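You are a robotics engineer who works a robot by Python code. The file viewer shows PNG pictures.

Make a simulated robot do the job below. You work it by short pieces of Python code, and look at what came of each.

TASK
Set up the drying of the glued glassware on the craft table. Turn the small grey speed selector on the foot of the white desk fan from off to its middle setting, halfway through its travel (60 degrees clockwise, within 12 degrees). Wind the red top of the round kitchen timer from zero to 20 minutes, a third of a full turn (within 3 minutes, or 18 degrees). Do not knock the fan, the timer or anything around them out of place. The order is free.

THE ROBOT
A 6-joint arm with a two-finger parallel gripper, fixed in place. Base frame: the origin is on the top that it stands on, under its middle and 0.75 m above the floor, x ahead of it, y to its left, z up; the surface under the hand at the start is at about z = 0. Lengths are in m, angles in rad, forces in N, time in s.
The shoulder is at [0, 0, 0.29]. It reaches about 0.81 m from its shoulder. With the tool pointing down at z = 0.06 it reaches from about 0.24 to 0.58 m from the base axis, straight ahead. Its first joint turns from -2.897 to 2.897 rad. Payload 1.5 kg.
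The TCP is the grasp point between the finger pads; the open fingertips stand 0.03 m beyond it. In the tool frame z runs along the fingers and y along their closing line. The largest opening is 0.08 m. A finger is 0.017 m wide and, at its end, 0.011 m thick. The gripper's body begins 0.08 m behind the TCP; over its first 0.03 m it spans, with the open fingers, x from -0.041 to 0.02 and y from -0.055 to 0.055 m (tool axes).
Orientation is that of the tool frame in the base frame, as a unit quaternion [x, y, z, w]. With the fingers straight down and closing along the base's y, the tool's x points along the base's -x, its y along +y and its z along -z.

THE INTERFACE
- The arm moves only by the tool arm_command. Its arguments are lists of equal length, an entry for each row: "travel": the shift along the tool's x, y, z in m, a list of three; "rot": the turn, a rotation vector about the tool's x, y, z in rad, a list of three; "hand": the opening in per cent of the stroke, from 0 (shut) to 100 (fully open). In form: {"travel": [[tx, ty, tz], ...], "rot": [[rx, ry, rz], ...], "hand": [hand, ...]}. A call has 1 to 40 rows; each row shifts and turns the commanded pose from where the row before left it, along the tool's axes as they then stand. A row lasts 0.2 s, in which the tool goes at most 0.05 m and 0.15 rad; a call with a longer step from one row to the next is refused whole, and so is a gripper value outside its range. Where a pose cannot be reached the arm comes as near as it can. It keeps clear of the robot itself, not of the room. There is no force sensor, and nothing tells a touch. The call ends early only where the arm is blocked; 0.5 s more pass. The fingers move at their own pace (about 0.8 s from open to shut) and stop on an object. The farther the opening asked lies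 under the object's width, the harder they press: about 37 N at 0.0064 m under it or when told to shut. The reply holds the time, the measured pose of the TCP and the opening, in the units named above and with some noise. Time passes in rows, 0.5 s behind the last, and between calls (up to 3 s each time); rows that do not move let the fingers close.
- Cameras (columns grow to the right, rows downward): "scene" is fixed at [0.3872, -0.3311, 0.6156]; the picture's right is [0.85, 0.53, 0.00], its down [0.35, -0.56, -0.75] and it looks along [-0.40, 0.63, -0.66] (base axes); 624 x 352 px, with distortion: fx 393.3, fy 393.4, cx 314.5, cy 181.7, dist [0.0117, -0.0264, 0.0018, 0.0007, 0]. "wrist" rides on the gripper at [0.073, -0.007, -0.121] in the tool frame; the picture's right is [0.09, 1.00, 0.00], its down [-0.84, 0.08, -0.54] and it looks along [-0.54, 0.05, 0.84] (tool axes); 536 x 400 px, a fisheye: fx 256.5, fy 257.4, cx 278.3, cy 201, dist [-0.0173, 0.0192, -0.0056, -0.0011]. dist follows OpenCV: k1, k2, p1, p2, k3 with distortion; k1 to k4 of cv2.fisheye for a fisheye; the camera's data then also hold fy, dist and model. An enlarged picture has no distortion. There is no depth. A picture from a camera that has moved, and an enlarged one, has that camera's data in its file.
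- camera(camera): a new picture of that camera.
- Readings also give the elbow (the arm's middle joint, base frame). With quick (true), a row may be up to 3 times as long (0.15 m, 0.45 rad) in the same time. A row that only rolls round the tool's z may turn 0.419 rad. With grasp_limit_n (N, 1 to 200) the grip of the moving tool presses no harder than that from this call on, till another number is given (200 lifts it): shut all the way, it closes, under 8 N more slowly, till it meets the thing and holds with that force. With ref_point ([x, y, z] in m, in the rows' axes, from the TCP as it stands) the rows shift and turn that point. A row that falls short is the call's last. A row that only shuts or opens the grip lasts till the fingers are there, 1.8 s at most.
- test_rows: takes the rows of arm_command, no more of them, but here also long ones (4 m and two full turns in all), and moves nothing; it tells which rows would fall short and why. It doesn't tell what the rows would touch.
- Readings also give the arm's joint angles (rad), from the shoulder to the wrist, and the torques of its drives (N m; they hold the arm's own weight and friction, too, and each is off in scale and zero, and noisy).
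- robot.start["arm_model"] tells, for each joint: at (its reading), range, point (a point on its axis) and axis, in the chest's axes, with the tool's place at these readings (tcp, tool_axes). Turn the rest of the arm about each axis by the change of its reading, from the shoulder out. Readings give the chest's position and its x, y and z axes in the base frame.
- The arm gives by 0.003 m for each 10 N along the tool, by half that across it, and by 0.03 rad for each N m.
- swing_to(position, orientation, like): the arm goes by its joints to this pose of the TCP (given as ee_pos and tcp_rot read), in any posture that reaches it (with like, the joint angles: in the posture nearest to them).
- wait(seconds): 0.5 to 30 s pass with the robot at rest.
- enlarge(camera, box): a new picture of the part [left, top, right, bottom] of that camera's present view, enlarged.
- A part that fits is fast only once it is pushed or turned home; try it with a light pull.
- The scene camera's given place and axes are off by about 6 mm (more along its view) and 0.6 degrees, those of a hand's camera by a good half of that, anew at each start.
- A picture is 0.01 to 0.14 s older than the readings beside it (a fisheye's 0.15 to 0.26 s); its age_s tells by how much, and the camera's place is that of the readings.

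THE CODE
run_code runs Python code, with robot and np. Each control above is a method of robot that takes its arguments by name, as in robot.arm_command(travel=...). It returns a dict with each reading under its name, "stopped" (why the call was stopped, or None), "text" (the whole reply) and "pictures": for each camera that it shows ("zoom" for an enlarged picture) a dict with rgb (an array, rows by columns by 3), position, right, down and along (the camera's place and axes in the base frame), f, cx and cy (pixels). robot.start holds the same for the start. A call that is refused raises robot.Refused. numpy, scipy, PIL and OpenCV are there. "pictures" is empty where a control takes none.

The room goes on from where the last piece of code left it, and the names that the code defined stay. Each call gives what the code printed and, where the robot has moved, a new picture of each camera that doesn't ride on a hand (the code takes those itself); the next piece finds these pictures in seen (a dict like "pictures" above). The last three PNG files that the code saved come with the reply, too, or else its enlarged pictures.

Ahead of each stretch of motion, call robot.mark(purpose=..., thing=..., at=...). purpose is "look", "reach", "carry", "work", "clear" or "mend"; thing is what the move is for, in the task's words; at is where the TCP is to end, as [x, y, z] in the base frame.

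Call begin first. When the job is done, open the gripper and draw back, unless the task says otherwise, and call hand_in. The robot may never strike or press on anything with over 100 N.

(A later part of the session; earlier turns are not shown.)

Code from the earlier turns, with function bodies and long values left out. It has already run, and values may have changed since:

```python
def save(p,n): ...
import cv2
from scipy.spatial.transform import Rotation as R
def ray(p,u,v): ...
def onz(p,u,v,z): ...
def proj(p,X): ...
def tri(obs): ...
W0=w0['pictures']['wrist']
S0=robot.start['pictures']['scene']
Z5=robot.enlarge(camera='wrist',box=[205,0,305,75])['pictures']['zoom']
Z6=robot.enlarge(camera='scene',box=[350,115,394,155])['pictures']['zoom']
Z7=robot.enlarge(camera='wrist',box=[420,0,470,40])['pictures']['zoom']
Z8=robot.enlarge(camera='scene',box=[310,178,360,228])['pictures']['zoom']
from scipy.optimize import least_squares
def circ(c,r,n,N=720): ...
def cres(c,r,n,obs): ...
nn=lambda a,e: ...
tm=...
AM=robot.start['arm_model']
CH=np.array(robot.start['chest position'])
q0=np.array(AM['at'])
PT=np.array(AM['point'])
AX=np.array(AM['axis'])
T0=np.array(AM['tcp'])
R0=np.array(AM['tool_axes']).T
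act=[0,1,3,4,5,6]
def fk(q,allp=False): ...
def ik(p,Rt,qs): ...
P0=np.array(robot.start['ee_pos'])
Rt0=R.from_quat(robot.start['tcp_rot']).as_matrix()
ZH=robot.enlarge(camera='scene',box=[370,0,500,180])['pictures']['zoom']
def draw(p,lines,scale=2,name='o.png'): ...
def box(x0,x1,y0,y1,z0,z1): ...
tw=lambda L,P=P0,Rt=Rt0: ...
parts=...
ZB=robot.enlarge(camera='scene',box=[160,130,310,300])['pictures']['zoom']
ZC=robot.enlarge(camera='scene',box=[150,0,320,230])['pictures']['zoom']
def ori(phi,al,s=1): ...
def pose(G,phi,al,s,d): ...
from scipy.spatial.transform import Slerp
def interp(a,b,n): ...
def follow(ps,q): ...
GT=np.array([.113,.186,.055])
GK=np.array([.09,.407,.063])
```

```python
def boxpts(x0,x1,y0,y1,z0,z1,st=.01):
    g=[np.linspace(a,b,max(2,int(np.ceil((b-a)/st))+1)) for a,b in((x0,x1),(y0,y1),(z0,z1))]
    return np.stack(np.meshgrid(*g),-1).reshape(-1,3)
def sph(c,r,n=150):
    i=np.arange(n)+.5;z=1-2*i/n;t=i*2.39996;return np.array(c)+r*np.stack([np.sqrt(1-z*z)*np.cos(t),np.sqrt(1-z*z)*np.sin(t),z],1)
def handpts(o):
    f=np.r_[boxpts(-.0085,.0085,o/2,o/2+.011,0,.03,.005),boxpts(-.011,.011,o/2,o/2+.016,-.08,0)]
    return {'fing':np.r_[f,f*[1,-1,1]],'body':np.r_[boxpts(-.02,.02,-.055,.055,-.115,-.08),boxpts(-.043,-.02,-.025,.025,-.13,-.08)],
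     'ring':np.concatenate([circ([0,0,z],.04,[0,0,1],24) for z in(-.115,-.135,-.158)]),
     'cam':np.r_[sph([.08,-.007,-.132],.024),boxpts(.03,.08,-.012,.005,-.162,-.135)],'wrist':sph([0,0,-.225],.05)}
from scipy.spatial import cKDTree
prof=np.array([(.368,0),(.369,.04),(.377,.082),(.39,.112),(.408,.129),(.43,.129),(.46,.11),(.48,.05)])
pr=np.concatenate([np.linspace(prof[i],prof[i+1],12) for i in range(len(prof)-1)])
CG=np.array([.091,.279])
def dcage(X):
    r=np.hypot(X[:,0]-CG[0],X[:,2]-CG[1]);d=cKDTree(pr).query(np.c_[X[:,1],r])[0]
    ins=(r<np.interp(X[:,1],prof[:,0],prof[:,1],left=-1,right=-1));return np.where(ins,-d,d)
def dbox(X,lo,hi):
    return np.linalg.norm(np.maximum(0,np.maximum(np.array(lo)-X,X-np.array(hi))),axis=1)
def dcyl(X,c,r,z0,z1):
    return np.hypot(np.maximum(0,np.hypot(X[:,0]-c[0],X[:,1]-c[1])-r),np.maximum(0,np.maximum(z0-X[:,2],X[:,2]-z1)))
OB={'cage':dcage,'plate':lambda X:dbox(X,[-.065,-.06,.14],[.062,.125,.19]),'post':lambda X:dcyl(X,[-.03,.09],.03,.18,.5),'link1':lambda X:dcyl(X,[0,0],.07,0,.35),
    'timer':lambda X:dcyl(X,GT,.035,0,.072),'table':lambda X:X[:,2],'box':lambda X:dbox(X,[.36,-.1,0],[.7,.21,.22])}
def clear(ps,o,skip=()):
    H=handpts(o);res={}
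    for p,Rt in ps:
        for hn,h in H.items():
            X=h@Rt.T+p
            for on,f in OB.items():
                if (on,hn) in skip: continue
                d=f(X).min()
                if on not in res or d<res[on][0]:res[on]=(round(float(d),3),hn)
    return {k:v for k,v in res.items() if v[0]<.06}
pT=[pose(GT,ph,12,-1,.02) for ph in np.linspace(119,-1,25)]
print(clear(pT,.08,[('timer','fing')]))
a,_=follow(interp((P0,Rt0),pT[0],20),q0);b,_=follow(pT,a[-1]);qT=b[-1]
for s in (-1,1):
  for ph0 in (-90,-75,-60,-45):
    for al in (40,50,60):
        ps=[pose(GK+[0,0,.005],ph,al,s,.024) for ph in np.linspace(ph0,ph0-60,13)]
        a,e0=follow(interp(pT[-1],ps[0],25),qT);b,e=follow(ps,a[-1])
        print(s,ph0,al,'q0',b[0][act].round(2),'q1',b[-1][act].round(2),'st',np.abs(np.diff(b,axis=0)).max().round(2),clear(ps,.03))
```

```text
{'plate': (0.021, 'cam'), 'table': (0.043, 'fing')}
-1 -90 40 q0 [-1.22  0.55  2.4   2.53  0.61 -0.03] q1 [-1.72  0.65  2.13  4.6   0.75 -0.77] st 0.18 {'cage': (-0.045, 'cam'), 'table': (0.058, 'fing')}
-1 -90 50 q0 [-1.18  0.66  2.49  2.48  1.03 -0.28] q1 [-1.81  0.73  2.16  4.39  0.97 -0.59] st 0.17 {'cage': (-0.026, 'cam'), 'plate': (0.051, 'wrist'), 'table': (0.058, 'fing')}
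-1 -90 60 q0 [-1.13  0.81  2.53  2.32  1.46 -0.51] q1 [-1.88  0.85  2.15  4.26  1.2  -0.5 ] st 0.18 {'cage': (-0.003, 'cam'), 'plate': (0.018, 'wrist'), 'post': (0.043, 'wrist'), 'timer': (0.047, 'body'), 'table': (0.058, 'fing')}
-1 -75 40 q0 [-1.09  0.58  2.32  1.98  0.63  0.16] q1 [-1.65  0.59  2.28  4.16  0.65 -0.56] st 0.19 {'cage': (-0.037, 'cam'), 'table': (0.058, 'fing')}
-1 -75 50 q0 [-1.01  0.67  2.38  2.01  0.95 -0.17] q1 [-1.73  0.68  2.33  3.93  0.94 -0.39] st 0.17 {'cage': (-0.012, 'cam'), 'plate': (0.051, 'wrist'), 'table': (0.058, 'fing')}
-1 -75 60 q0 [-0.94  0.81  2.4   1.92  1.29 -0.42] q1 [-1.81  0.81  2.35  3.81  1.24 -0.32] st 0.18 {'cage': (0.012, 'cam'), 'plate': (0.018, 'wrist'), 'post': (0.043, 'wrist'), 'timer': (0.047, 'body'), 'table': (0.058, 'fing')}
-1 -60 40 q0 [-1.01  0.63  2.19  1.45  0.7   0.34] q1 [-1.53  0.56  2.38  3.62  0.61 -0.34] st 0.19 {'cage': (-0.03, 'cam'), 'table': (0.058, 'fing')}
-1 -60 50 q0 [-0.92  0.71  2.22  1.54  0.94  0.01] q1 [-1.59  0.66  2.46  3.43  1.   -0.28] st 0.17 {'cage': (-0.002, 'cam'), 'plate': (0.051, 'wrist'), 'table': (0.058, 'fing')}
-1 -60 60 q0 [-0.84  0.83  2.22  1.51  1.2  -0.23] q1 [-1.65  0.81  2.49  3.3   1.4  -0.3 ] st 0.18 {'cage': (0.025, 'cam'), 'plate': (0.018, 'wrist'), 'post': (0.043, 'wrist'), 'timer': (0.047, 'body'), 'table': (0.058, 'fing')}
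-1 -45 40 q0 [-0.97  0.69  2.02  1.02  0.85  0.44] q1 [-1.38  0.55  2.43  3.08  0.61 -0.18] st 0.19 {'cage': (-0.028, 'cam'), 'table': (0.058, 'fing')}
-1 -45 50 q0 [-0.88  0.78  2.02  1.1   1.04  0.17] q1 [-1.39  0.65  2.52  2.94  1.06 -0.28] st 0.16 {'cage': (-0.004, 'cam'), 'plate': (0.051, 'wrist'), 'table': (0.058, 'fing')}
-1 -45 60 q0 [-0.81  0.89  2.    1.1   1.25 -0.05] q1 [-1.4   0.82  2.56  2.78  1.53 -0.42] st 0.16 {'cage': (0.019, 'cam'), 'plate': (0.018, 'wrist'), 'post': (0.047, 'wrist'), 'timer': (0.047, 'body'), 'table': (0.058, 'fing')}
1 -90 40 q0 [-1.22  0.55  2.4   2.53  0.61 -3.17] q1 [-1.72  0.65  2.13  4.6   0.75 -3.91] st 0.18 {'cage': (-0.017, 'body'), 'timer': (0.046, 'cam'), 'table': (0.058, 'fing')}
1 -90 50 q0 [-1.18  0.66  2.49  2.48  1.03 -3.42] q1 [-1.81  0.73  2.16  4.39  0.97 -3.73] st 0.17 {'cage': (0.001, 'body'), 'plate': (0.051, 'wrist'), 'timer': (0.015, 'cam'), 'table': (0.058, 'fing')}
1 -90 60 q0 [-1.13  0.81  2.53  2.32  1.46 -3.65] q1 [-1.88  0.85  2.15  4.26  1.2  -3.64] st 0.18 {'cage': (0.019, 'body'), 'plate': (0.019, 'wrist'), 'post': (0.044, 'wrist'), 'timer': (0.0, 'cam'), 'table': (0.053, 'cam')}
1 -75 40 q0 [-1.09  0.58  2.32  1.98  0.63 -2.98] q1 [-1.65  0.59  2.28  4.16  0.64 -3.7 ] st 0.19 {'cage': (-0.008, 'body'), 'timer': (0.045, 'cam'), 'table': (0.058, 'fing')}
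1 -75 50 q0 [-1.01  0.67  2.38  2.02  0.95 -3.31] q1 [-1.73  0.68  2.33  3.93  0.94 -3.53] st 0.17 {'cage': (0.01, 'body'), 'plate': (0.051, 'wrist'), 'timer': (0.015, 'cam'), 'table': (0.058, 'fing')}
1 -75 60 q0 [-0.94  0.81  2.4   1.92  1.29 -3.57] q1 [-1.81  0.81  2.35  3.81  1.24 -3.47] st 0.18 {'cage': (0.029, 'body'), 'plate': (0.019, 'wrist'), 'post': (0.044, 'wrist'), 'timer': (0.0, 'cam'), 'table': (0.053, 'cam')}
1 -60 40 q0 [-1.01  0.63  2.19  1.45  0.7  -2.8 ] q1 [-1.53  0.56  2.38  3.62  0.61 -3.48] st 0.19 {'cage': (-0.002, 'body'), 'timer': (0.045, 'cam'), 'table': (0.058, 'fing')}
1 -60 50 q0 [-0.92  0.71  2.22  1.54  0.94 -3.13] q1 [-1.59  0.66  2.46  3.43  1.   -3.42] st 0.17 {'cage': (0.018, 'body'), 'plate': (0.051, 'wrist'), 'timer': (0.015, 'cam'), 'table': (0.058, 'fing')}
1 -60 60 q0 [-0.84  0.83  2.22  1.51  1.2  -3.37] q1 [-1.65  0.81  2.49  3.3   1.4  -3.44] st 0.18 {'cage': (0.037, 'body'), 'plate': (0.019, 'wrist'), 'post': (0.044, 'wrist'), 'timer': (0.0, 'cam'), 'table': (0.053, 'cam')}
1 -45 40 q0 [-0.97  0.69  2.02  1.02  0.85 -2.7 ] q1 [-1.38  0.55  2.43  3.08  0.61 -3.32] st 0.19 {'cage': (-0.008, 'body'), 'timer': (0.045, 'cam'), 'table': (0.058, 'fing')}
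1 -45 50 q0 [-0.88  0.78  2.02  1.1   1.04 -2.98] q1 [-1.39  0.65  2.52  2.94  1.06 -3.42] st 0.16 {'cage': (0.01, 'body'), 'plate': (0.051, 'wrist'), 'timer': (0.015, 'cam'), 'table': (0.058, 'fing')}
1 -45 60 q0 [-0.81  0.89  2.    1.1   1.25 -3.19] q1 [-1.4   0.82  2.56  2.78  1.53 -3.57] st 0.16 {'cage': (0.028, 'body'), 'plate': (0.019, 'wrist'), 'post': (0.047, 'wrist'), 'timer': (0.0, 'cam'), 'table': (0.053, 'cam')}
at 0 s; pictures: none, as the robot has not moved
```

```python
def rows(cur,ps,hand):
    tr=[];ro=[];p,Rt=cur
    for p2,R2 in ps:
        tr.append((Rt.T@(p2-p)).tolist());ro.append(R.from_matrix(Rt.T@R2).as_rotvec().tolist());p,Rt=p2,R2
    h=list(hand) if np.ndim(hand) else [hand]*len(ps)
    return dict(travel=tr,rot=ro,hand=[float(x) for x in h])
def ease(n,k=.25):
    t=np.linspace(0,1,400);v=np.clip(np.minimum(t,1-t)/k,0,1);v=v*v*(3-2*v)*.85+.15*(v>0);s=np.cumsum(v);s=(s-s[0])/(s[-1]-s[0])
    return np.interp(np.linspace(0,1,n+1)[1:],t,s)
def line(a,b,n,k=.25):
    S=Slerp([0,1],R.from_matrix([a[1],b[1]]));return [(a[0]+(b[0]-a[0])*t,S(min(t,1)).as_matrix()) for t in ease(n,k)]
def mx(r): return np.linalg.norm(r['travel'],axis=1).max().round(4),np.linalg.norm(r['rot'],axis=1).max().round(3)
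cur=(P0,R.from_quat([0,1,0,0]).as_matrix())
GT=np.array([.114,.186,.055])
pre=pose(GT,112,10,-1,.08);gr=pose(GT,112,10,-1,.022)
A=line(cur,pre,18);B=line(pre,gr,4);C=[pose(GT,112-120*t,10,-1,.022) for t in ease(18)]
r=rows(cur,A+B+C,100);print(mx(r),pre[0])
print(robot.test_rows(**r)['text'])
q,e=follow(A+B+C,q0);print(e);print(q[::3][:,act].round(2))
print(clear(A,.08),clear(B+C,.08,[('timer','fing')]))
```

```text
(np.float64(0.0184), np.float64(0.148)) [0.1088 0.1989 0.1338]
every row is in reach
1.5363382990936562e-08
[[-0.72  0.21  1.92 -0.33  1.19  0.37]
 [-0.76  0.2   2.   -0.33  1.15  0.16]
 [-0.84  0.18  2.11 -0.33  1.08 -0.13]
 [-0.93  0.17  2.21 -0.35  1.   -0.39]
 [-1.05  0.17  2.32 -0.37  0.9  -0.62]
 [-1.17  0.17  2.4  -0.39  0.82 -0.78]
 [-1.19  0.21  2.43 -0.4   0.74 -0.79]
 [-1.16  0.37  2.47 -0.43  0.5  -0.64]
 [-1.14  0.38  2.46 -0.37  0.53 -0.55]
 [-1.08  0.39  2.43 -0.24  0.57 -0.33]
 [-1.    0.4   2.42 -0.11  0.58 -0.08]
 [-0.93  0.39  2.44  0.03  0.55  0.17]
 [-0.88  0.37  2.48  0.19  0.49  0.42]
 [-0.86  0.36  2.5   0.27  0.46  0.52]]
{'plate': (0.043, 'fing'), 'timer': (0.032, 'fing')} {'plate': (0.017, 'cam'), 'table': (0.046, 'fing')}
at 0 s; pictures: scene
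```

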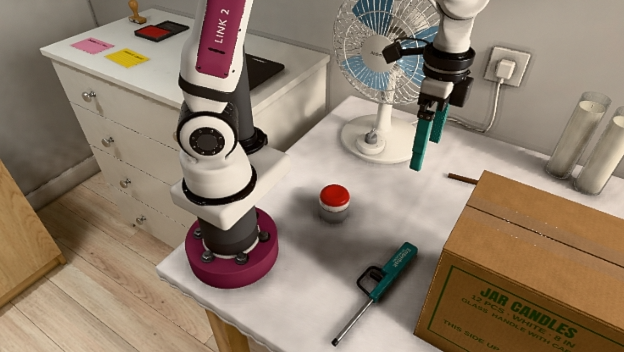

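```python
pre=pose(GT,112,12,-1,.08)
A=line(cur,pre,19);r=rows(cur,A,100);print(mx(r))
robot.mark(purpose='reach',thing='red top of the kitchen timer',at=pre[0].tolist())
o=robot.arm_command(**r);cur=pre;print(o['text'],o['stopped'])
def err(o):
    return np.array(o['ee_pos'])-cur[0],R.from_matrix(R.from_quat(o['tcp_rot']).as_matrix()@cur[1].T).as_rotvec()
print(err(o))
w1=robot.camera(camera='wrist');W1=w1['pictures']['wrist'];_=draw(W1,[],2,'w1.png');print(w1['text'])
print(proj(W1,[[.114,.186,.065],[.088,.407,.08]]))
```

```text
(np.float64(0.0122), np.float64(0.131))
time_s: 4.1
ee_pos: [0.1087, 0.202, 0.1337]
tcp_rot: [0.824, -0.557, 0.086, 0.057]
opening: 0.08
joint angles: [-1.216, 0.206, 0.0, 2.391, -0.433, 0.827, -0.778]
joint torques: [0.35, -5.01, 0.19, -2.43, 0.02, 0.12, -0.03]
elbow: [0.0288, 0.084, 0.577]
joints allow a turn about the tool's z of: [3.665, -2.094]
chest position: [0.0001, -0.0011, 0.2888]
chest axes: [[1.0, 0.0, 0.0], [0.0, 1.0, 0.0], [0.0, 0.0, 1.0]] None
(array([0.0009, 0.0006, 0.0004]), array([ 0.0032, -0.0007, -0.0018]))
taken
[[279.2426 146.0394]
 [211.7638 337.7885]]
at 4 s; pictures: scene, w1.png
```

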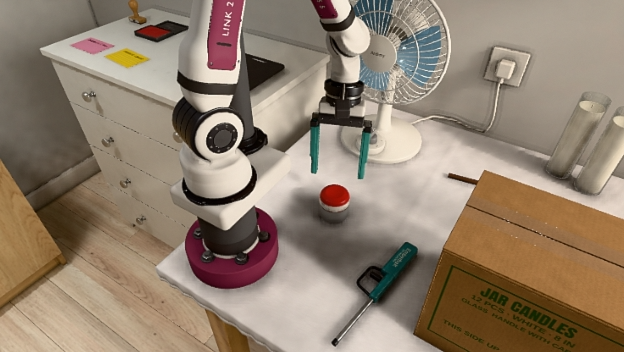

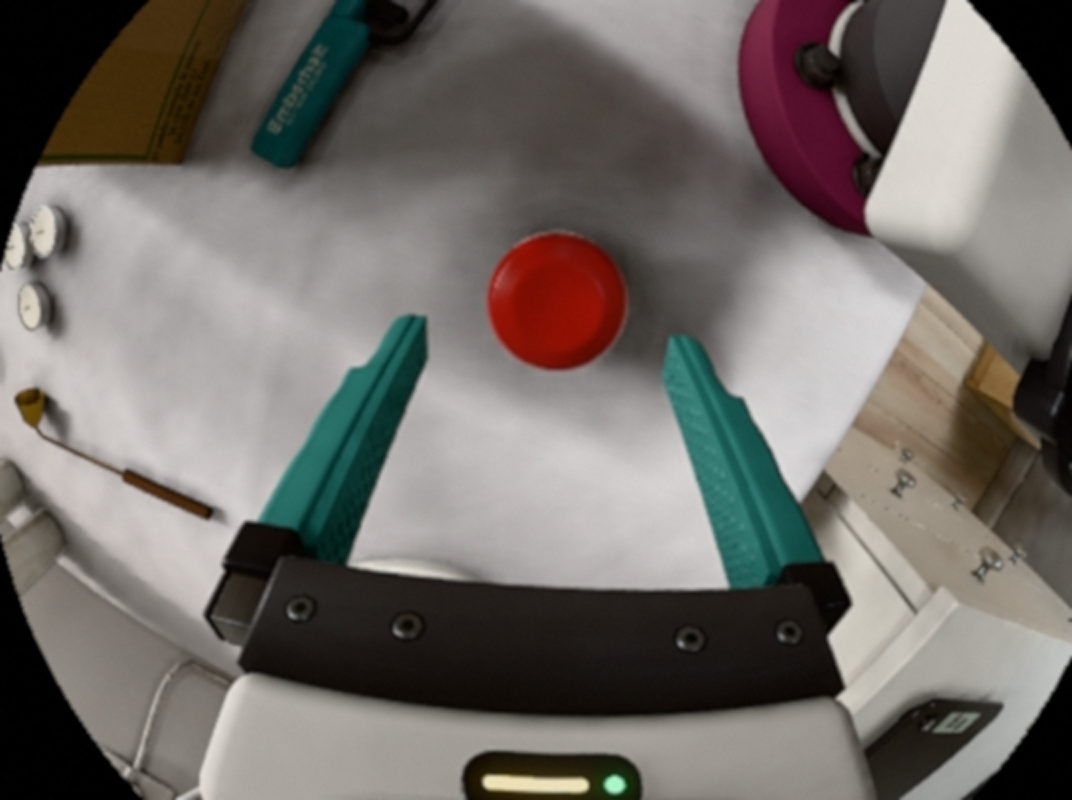

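```python
o1=o
Y1=robot.enlarge(camera='wrist',box=[190,90,365,215])['pictures']['zoom'];_=draw(Y1,[],2,'y1.png')
Y2=robot.enlarge(camera='scene',box=[295,135,385,230])['pictures']['zoom'];_=draw(Y2,[],2,'y2.png')
Y3=robot.enlarge(camera='wrist',box=[235,108,322,192])['pictures']['zoom'];_=draw(Y3,[],2,'y3.png')
for z in (Y1,Y2,Y3):print({a:b for a,b in z.items() if a!='rgb'}, z['rgb'].shape)
```

```text
{'position': array([0.1322, 0.1605, 0.2672]), 'right': array([-0.8895, -0.4565,  0.0188]), 'down': array([-0.4204,  0.8339,  0.3576]), 'along': array([-0.179 ,  0.3102, -0.9337]), 'f': 702.2, 'cx': 270.5, 'cy': 417.5, 'age_s': 0.246} (536, 536, 3)
{'position': array([ 0.3872, -0.3311,  0.6156]), 'right': array([0.8464, 0.5325, 0.    ]), 'down': array([ 0.3534, -0.5617, -0.7481]), 'along': array([-0.3984,  0.6332, -0.6636]), 'f': 1450.8, 'cx': 218.0, 'cy': 172.2, 'age_s': 0.096} (350, 624, 3)
{'position': array([0.1322, 0.1605, 0.2672]), 'right': array([-0.8895, -0.4565,  0.0188]), 'down': array([-0.4204,  0.8339,  0.3576]), 'along': array([-0.179 ,  0.3102, -0.9337]), 'f': 1493.3, 'cx': 266.7, 'cy': 579.7, 'age_s': 0.246} (536, 536, 3)
at 4 s; pictures: y1.png, y2.png, y3.png
```

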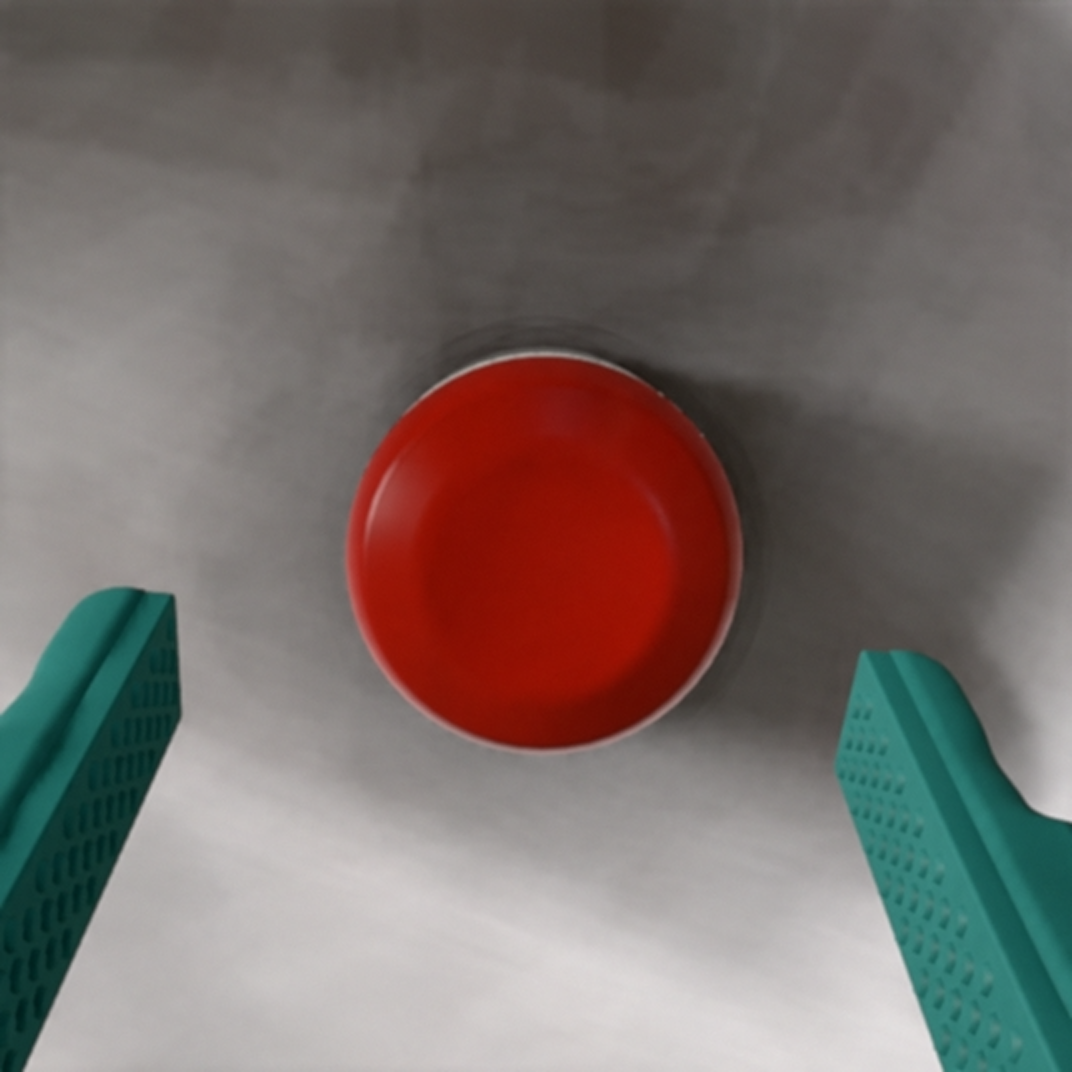

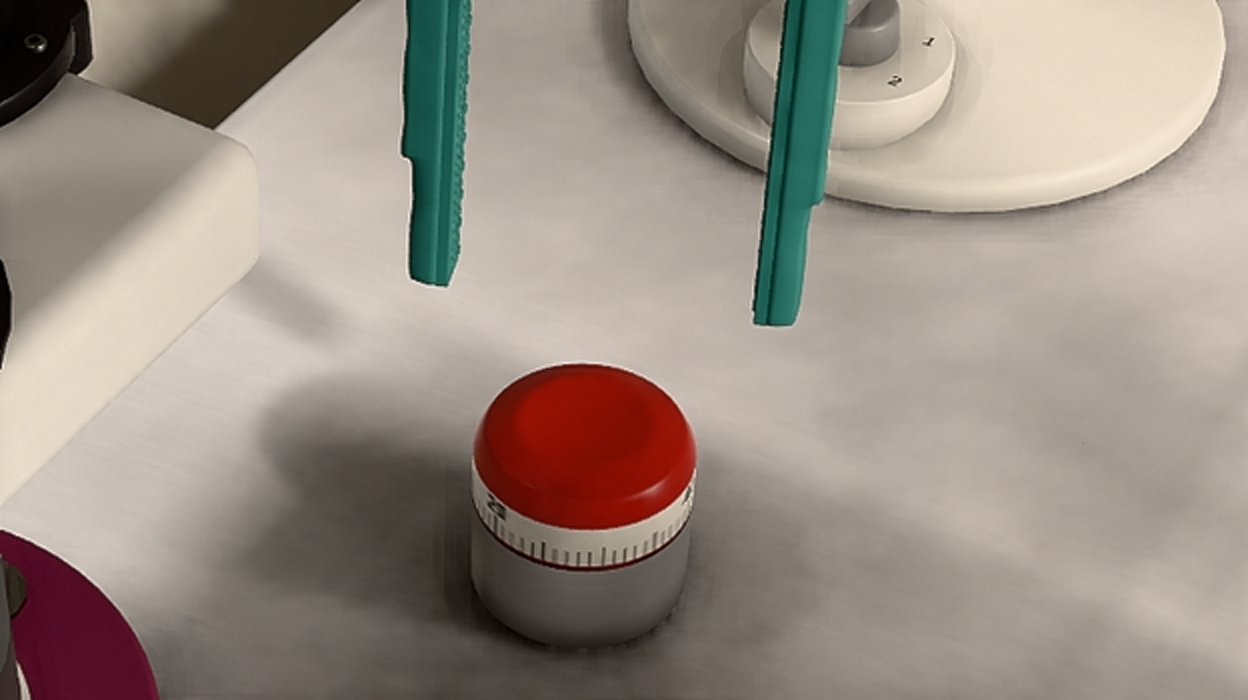

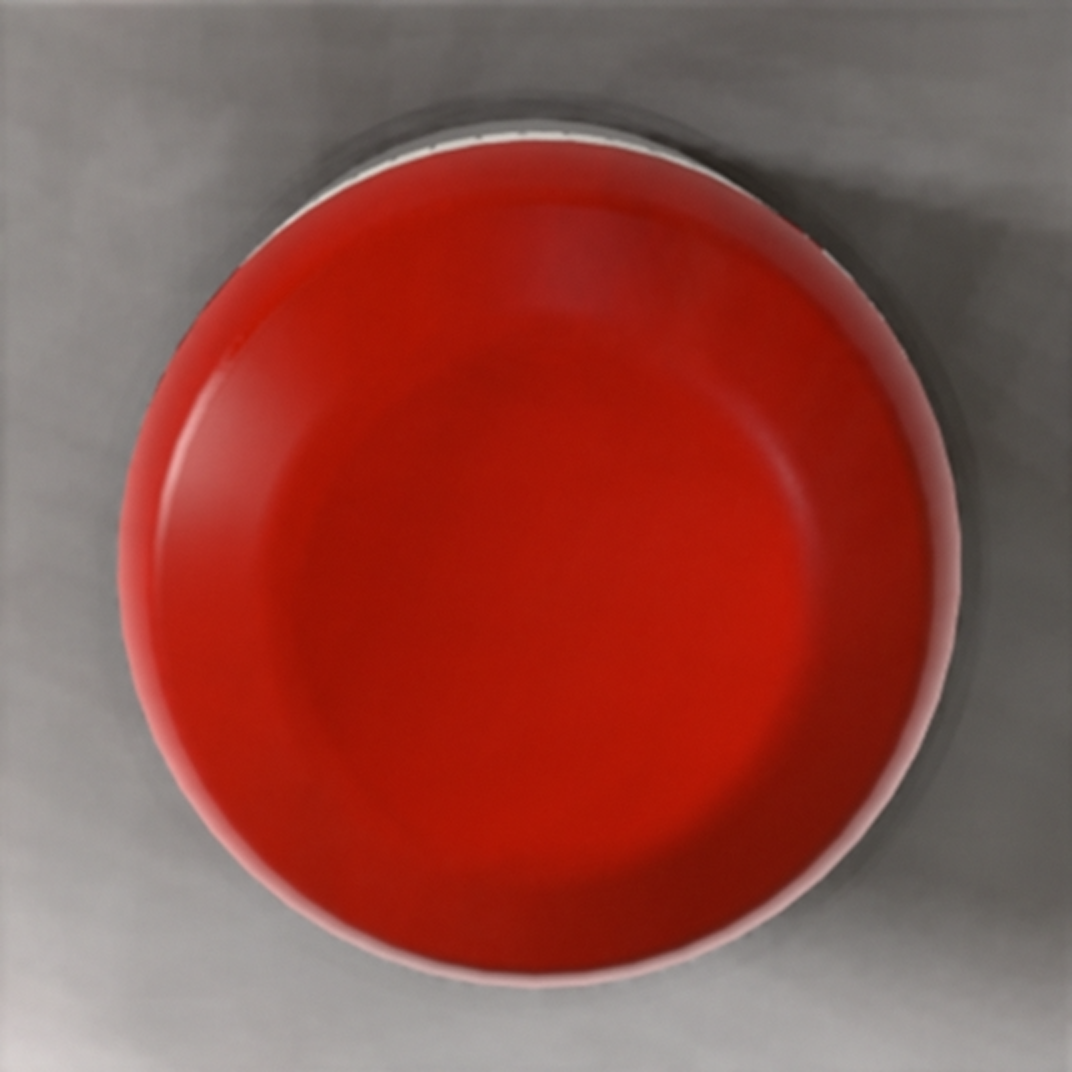

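```python
def sc(pts,s): return [((u+.5)/s-.5,(v+.5)/s-.5) for u,v in pts]
def adj(p,x):
    iss=np.linalg.norm(np.array(p['position'])-S0['position'])<1e-3
    d=x[:6] if iss else x[6:12]
    M=np.stack([p['right'],p['down'],p['along']],1);M=R.from_matrix(M).as_matrix()
    q=dict(p);q['position']=np.array(p['position'])+M@d[:3];M2=M@R.from_rotvec(d[3:]).as_matrix()
    q['right'],q['down'],q['along']=M2.T;return q
CAMP=np.array([.073,-.007,-.121])
def toolpose(o): return np.array(o['ee_pos']),R.from_quat(o['tcp_rot']).as_matrix()
# tool pose exactly consistent with the wrist camera data
Mc0=R.from_matrix(np.stack([W0['right'],W0['down'],W0['along']],1)).as_matrix()
Mc1=R.from_matrix(np.stack([W1['right'],W1['down'],W1['along']],1)).as_matrix()
TP0=toolpose(robot.start);TP1=toolpose(o1)
print(TP0[1].T@(W0['position']-TP0[0]),TP1[1].T@(W1['position']-TP1[0]))
def hres(p,pts,c,r):
    out=[]
    for u,v in pts:
        o_,d=ray(p,u,v);t=(c[2]-o_[2])/d[2];X=o_+d*t;n=X[:2]-c[:2];L=np.linalg.norm(n);n=np.r_[n/L,0]
        tg=np.array([-n[1],n[0],0]);m=np.cross(d,tg);m/=np.linalg.norm(m)
        out.append((L-r)*abs(n@m)/t)
    return np.array(out)
def pres(p,uv,X): return (proj(p,X)-np.array(uv)).ravel()/p['f']
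basebot=sc([(452,588),(490,625),(545,648),(600,654),(670,643),(740,607),(785,560),(803,515)],2)
basetop=sc([(418,460),(428,520),(470,570),(530,592),(600,595),(680,575),(750,530),(792,465),(797,410),(770,352)],2)
redtop_w=sc([(540,140),(700,173),(850,277),(935,420),(961,560),(935,715),(850,850),(700,955),(540,988),(380,955),(235,860),(145,715),(118,570),(150,400),(250,260),(380,175)],2)
bandtop_s=[(205,150),(222,173),(260,194),(310,202),(360,194),(395,173),(410,150)]
bandtop_w0=[(190,133),(220,155),(255,168),(290,170),(330,160),(365,133),(393,92),(412,48)]
knobm=[('ptrfar',(333,119),(375,219)),('ptrnear',(320,133),(333,216)),('1',(393,224),(199,400)),('2',(352,271),(99,384))]
SA=0.0007
def res(x,extra=None,show=False):
    A=lambda p:adj(p,x);r={}
    r['prior']=np.r_[x[:3]/[.005,.005,.008],x[3:6]/.009,x[6:9]/.003,x[9:12]/.005]
    w,tz,tx,ty,tr,zr,zb,br,bz,rr=x[12:22]
    F=lambda P,L:np.array(L)@P[1].T+P[0]
    r['fw']=pres(A(Y1),sc([(174,595),(181,717),(863,651),(836,768)],2),F(TP1,[[w,-.04,tz],[-w,-.04,tz],[w,.04,tz],[-w,.04,tz]]))/.002
    r['fs1']=pres(A(Y2),sc([(447,286),(755,323)],2),F(TP1,[[w,.04,tz],[w,-.04,tz]]))/.0012
    r['fs0']=pres(A(ZH),sc([(903,823),(952,836)],3),F(TP0,[[w,.04,tz],[-w,.04,tz]]))/.0015
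    r['tz']=np.array([(tz-.03)/.001])
    r['base']=np.r_[hres(A(ZB),basebot,np.array([0,0,0.]),br),hres(A(ZB),basetop,np.array([0,0,bz]),br)]/.002
    r['tim']=np.r_[hres(A(Z8),tm[0][1],np.array([tx,ty,zr]),tr),hres(A(Z5),tm[1][1],np.array([tx,ty,zr]),tr),
        hres(A(Z8),bandtop_s,np.array([tx,ty,zb]),tr),hres(A(Z5),bandtop_w0,np.array([tx,ty,zb]),tr),hres(A(Y3),redtop_w,np.array([tx,ty,zb+.002]),rr)]/.0015
    r['rr']=np.array([(rr-tr)/.0005])
    k=[]
    for n,a,b in knobm:
        X,_=tri([(A(Z6),*a),(A(Z7),*b)]);k+=list(pres(A(Z6),[a],X)/.001)+list(pres(A(Z7),[b],X)/.0015)
    r['knob']=np.array(k)
    if extra: r.update(extra(x))
    if show:
        for k,v in r.items():print(k,np.round(np.sqrt(np.mean(v**2)),2),np.abs(v).max().round(2))
    return np.concatenate(list(r.values()))
x0=np.r_[np.zeros(12),.0075,.03,.114,.186,.031,.04,.055,.088,.04,.031]
s=least_squares(res,x0,x_scale=.003);X1=s.x;res(X1,show=True);print(X1[:6],X1[6:12],X1[12:])
print(np.sqrt(np.diag(np.linalg.inv(s.jac.T@s.jac))))
for n,a,b in knobm: print(n,tri([(adj(Z6,X1),*a),(adj(Z7,X1),*b)]))
tx,ty,tr,zr,zb=X1[14:19]
L=[(circ([tx,ty,z],tr,[0,0,1]),(0,255,0)) for z in(0,zr,zb)]+[(circ([tx,ty,zb+.012],.02,[0,0,1]),(0,255,255))]
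_=draw(adj(Z8,X1),L,2,'t1.png');_=draw(adj(Z5,X1),L,2,'t2.png');_=draw(adj(Y3,X1),L,1,'t3.png')
```

```text
[ 0.0733 -0.0061 -0.121 ] [ 0.0737 -0.0066 -0.1209]
prior 1.13 3.21
fw 0.83 1.58
fs1 0.89 1.42
fs0 0.46 0.61
tz 0.34 0.34
base 0.38 0.95
tim 0.32 0.91
rr 1.47 1.47
knob 0.16 0.43
[-0.0001  0.0002  0.0118 -0.0051  0.0031 -0.0024] [ 0.003   0.001  -0.0005  0.0161 -0.0051  0.0003] [0.0079 0.0303 0.1102 0.1894 0.0312 0.0342 0.0487 0.0849 0.0435 0.0305]
[0.0029 0.0035 0.0017 0.0047 0.0036 0.0027 0.0007 0.0007 0.0009 0.0027
 0.0035 0.0019 0.0002 0.0008 0.0003 0.0003 0.0003 0.0014 0.0013 0.0006
 0.0015 0.0002]
ptrfar (array([0.0797, 0.4387, 0.0604]), [np.float64(3.299248229959603e-05), np.float64(3.299248229955622e-05)])
ptrnear (array([0.0806, 0.4284, 0.0619]), [np.float64(4.549086714709105e-05), np.float64(4.549086714711359e-05)])
1 (array([0.1032, 0.4348, 0.0357]), [np.float64(0.00011245004091359296), np.float64(0.00011245004091369578)])
2 (array([0.1028, 0.4086, 0.0356]), [np.float64(7.204225619296098e-05), np.float64(7.204225619294462e-05)])
at 4 s; pictures: t1.png, t2.png, t3.png
```

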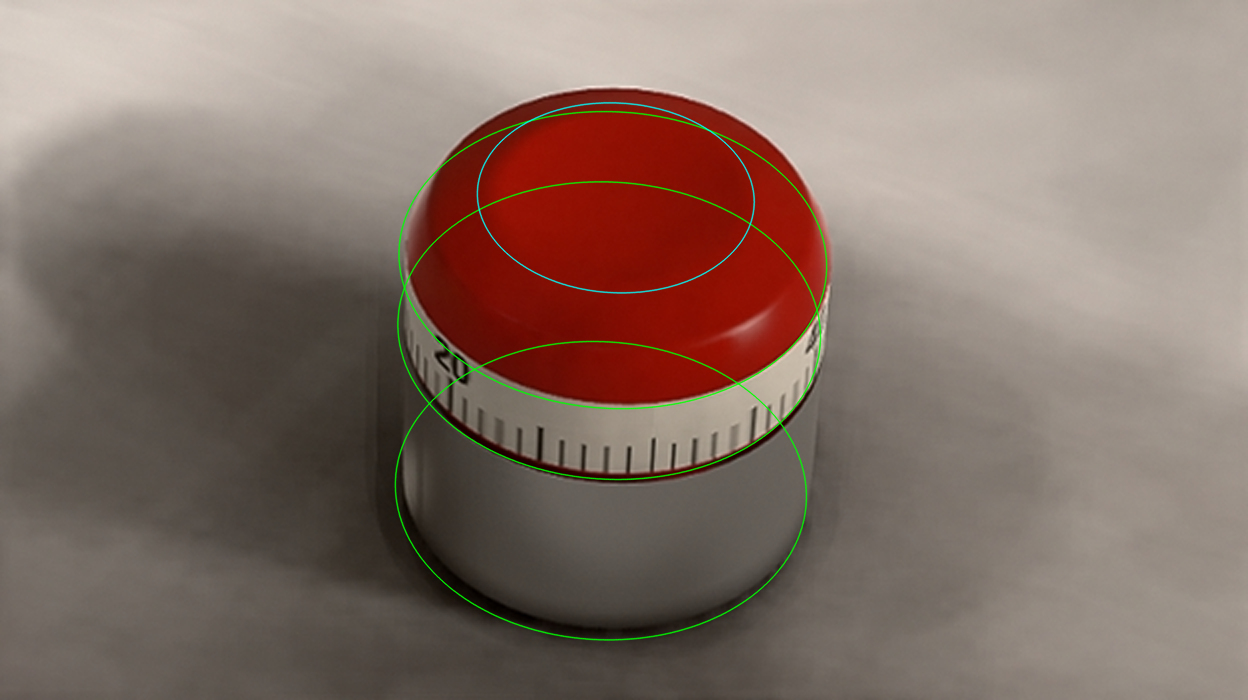

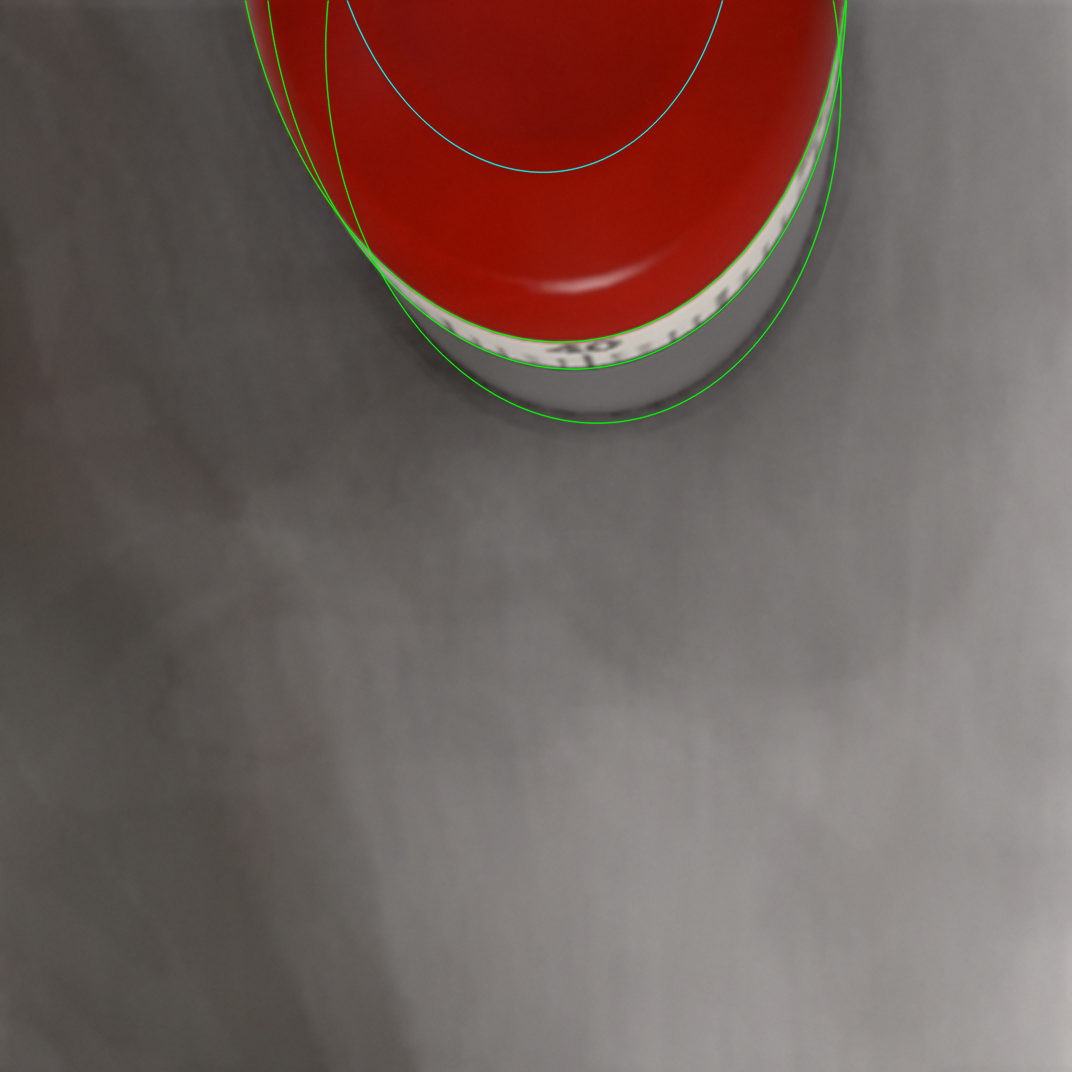

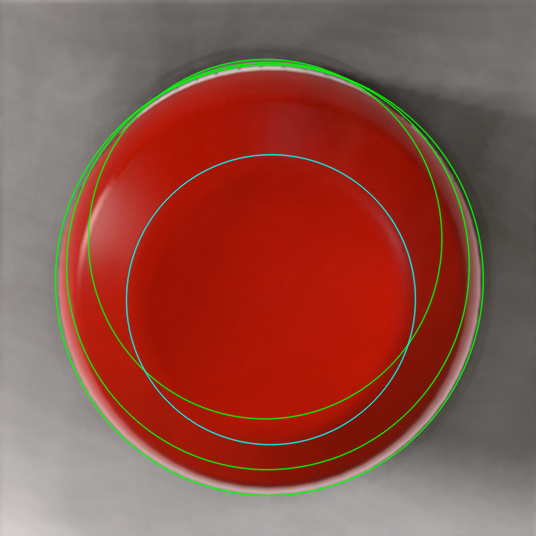

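```python
print('plate bottom corner',tri([(adj(ZB,X1),*sc([(853,162)],2)[0]),(adj(W1,X1),*sc([(868,222)],2)[0])]))
print('plate top corner',tri([(adj(ZB,X1),*sc([(843,105)],2)[0]),(adj(W1,X1),*sc([(945,245)],2)[0])]))
GT=np.array([tx,ty,.046])
OB['timer']=lambda X:dcyl(X,GT,.0315,0,.061)
for al in (12,14,16):
    C=[pose(GT,112-120*t,al,-1,.024) for t in ease(18)]
    print(al,clear(C,.063,[('timer','fing')]),follow(C,np.array(o1['joint angles']))[0].max(0))
gr=pose(GT,112,13,-1,.024);B=line(cur,gr,5)
C=[pose(GT-[0,0,.002],112-121*t,13,-1,.024) for t in ease(19)]
r=rows(cur,B+C,100);print(mx(r),robot.test_rows(**r)['text'])
```

```text
plate bottom corner (array([0.0572, 0.1162, 0.1486]), [np.float64(0.0005291909808827303), np.float64(0.0005291909808827446)])
plate top corner (array([0.0524, 0.1176, 0.1769]), [np.float64(0.0008659972424629682), np.float64(0.0008659972424629668)])
12 {'plate': (0.019, 'cam'), 'table': (0.038, 'fing')} [-0.849   0.4463  0.      2.4861  0.3348  0.6078  0.4374]
14 {'plate': (0.024, 'cam'), 'table': (0.038, 'fing')} [-0.8206  0.4673  0.      2.4681  0.3505  0.6627  0.375 ]
16 {'plate': (0.03, 'cam'), 'table': (0.038, 'fing')} [-0.7935  0.4892  0.      2.4493  0.3597  0.7169  0.3201]
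(np.float64(0.0163), np.float64(0.141)) every row is in reach
at 4 s; pictures: scene
```

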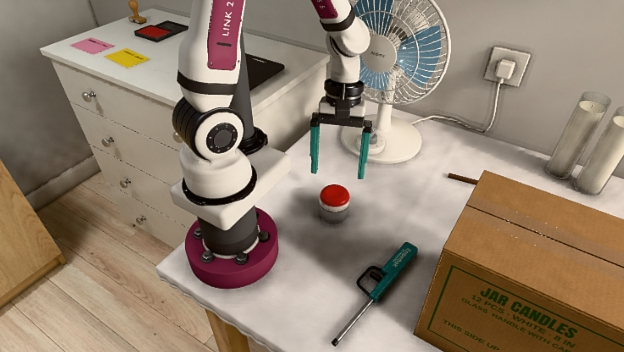

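```python
gr=pose(GT,112,12,-1,.024);B=line(cur,gr,5)
r=rows(cur,B+[gr,gr],[100,100,97,93,90,90,0])
robot.mark(purpose='reach',thing='red top of the kitchen timer',at=gr[0].tolist())
o=robot.arm_command(**r,grasp_limit_n=22);cur=gr;print(o['text'],o['stopped'],err(o));o2=o
Y4=robot.enlarge(camera='wrist',box=[200,110,350,250])['pictures']['zoom']
Y5=robot.enlarge(camera='scene',box=[305,170,365,230])['pictures']['zoom']
L=[(circ([tx,ty,z],tr,[0,0,1]),(0,255,0)) for z in(0,zb)]
_=draw(adj(Y4,X1),L,2,'y4.png');_=draw(adj(Y5,X1),L[:1],2,'y5.png')
```

```text
time_s: 6.5
ee_pos: [0.1077, 0.1948, 0.0694]
tcp_rot: [0.824, -0.557, 0.086, 0.06]
opening: 0.0612
joint angles: [-1.206, 0.424, 0.0, 2.44, -0.459, 0.527, -0.576]
joint torques: [-0.06, -5.26, 0.09, -1.54, -0.01, 0.19, -0.04]
elbow: [0.0568, 0.1421, 0.5509]
joints allow a turn about the tool's z of: [3.491, -2.443]
chest position: [0.0001, -0.0011, 0.2888]
chest axes: [[1.0, 0.0, 0.0], [0.0, 1.0, 0.0], [0.0, 0.0, 1.0]] None (array([-0.0006,  0.0008, -0.0001]), array([-0.0017,  0.0026, -0.0023]))
at 7 s; pictures: scene, y4.png, y5.png
```

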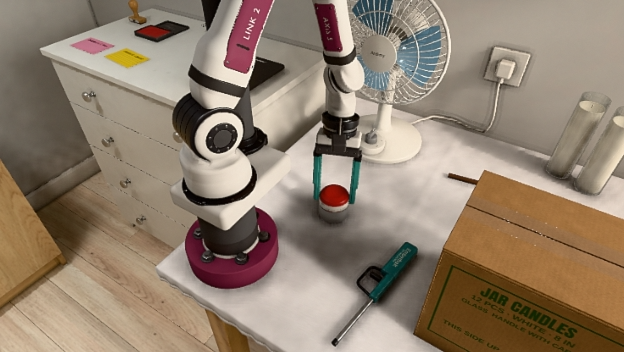

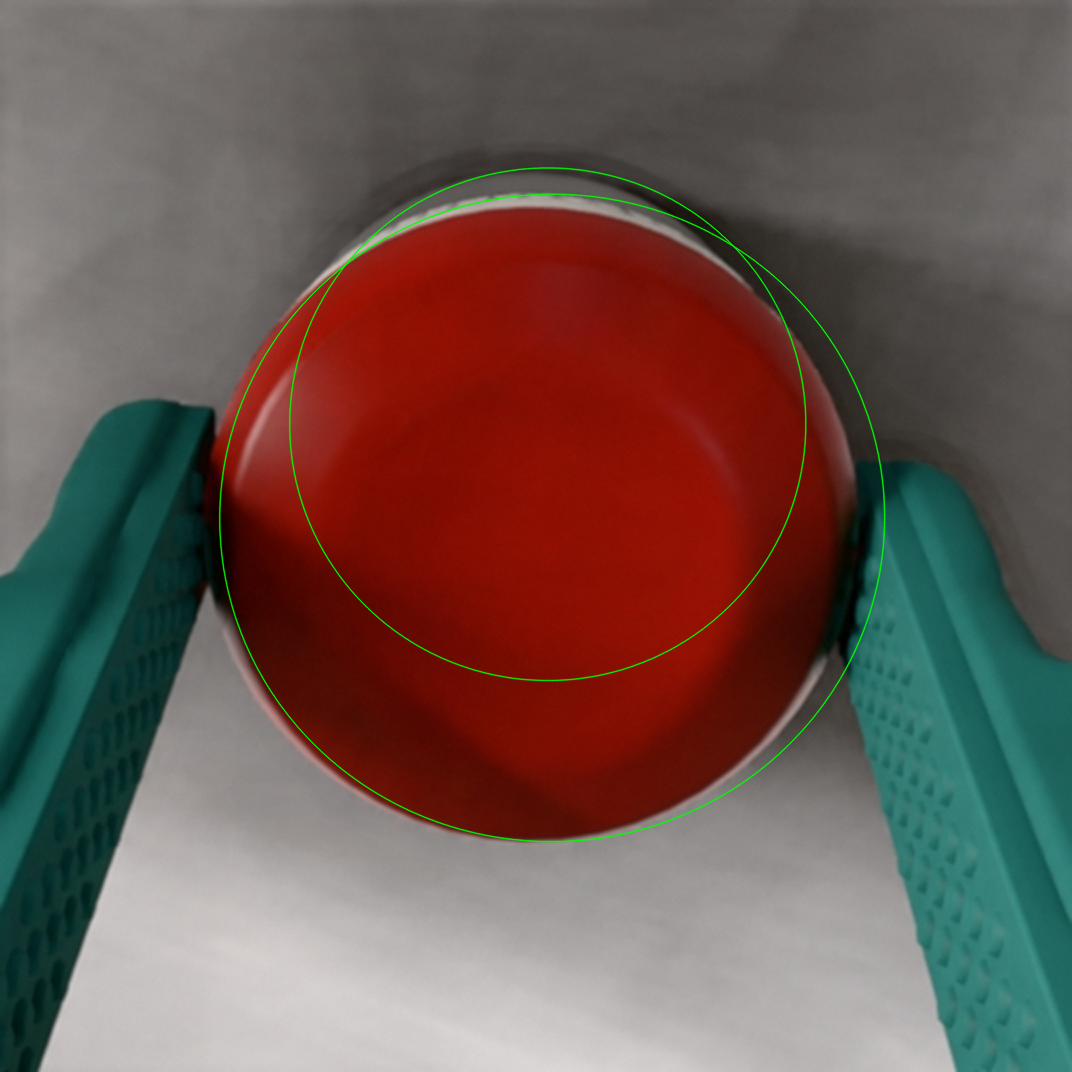

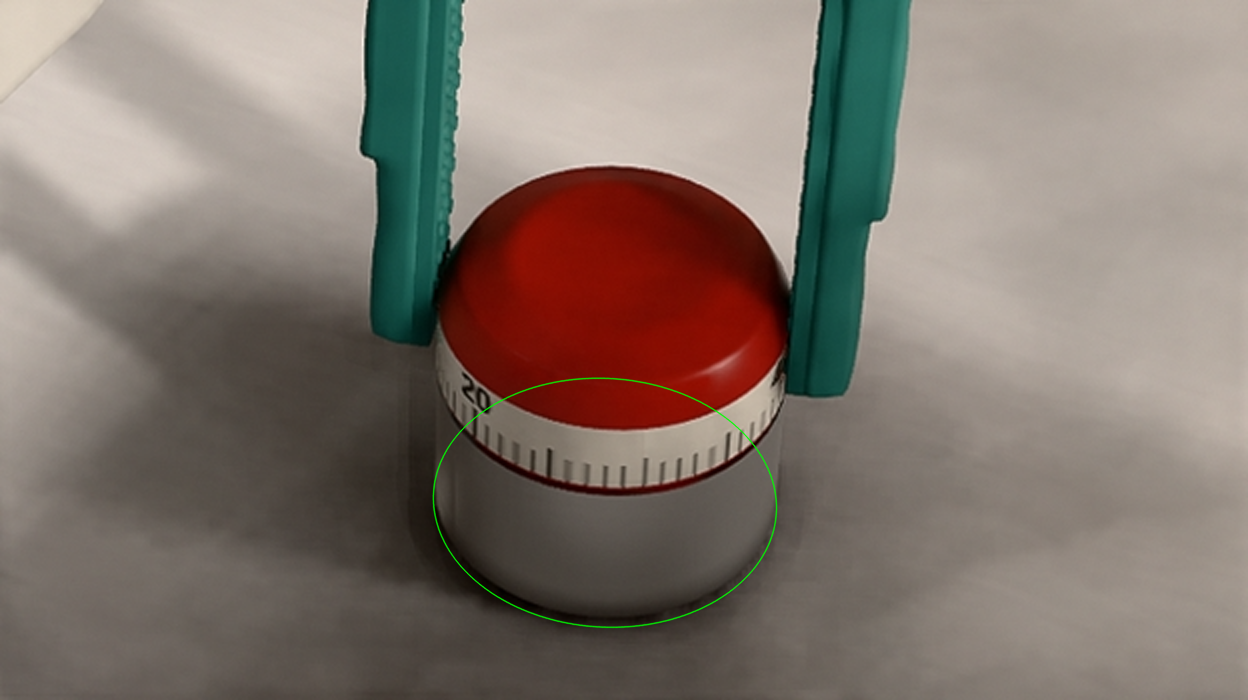

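```python
Ybefore=Y5
ts=ease(19)
C=[pose(GT-[0,0,.0015*min(1,(i+1)/2)],112-121.5*t,12,-1,.024) for i,t in enumerate(ts)]
r=rows(cur,C,0);print(mx(r))
robot.mark(purpose='work',thing='red top of the kitchen timer',at=C[-1][0].tolist())
o=robot.arm_command(**r);cur=C[-1];print(o['text'],o['stopped'],err(o));o3=o
Y6=robot.enlarge(camera='wrist',box=[200,110,350,250])['pictures']['zoom']
Y7=robot.enlarge(camera='scene',box=[305,170,365,230])['pictures']['zoom']
_=draw(adj(Y6,X1),L,2,'y6.png');_=draw(adj(Y7,X1),L[:1],2,'y7.png')
W3=robot.camera(camera='wrist')['pictures']['wrist'];_=draw(W3,[],2,'w3.png')
```

```text
(np.float64(0.0008), np.float64(0.142))
time_s: 10.6
ee_pos: [0.1161, 0.1904, 0.0694]
tcp_rot: [0.082, 0.991, 0.01, -0.106]
opening: 0.0612
joint angles: [-0.841, 0.407, 0.0, 2.487, 0.361, 0.464, 0.431]
joint torques: [0.3, -3.79, 0.0, -1.34, 0.1, -0.37, -0.06]
elbow: [0.0947, 0.1082, 0.5546]
joints allow a turn about the tool's z of: [2.618, -3.491]
chest position: [0.0001, -0.0011, 0.2888]
chest axes: [[1.0, 0.0, 0.0], [0.0, 1.0, 0.0], [0.0, 0.0, 1.0]] None (array([0.001 , 0.0019, 0.0014]), array([0.003 , 0.0034, 0.0004]))
at 11 s; pictures: scene, y6.png, y7.png, w3.png
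```

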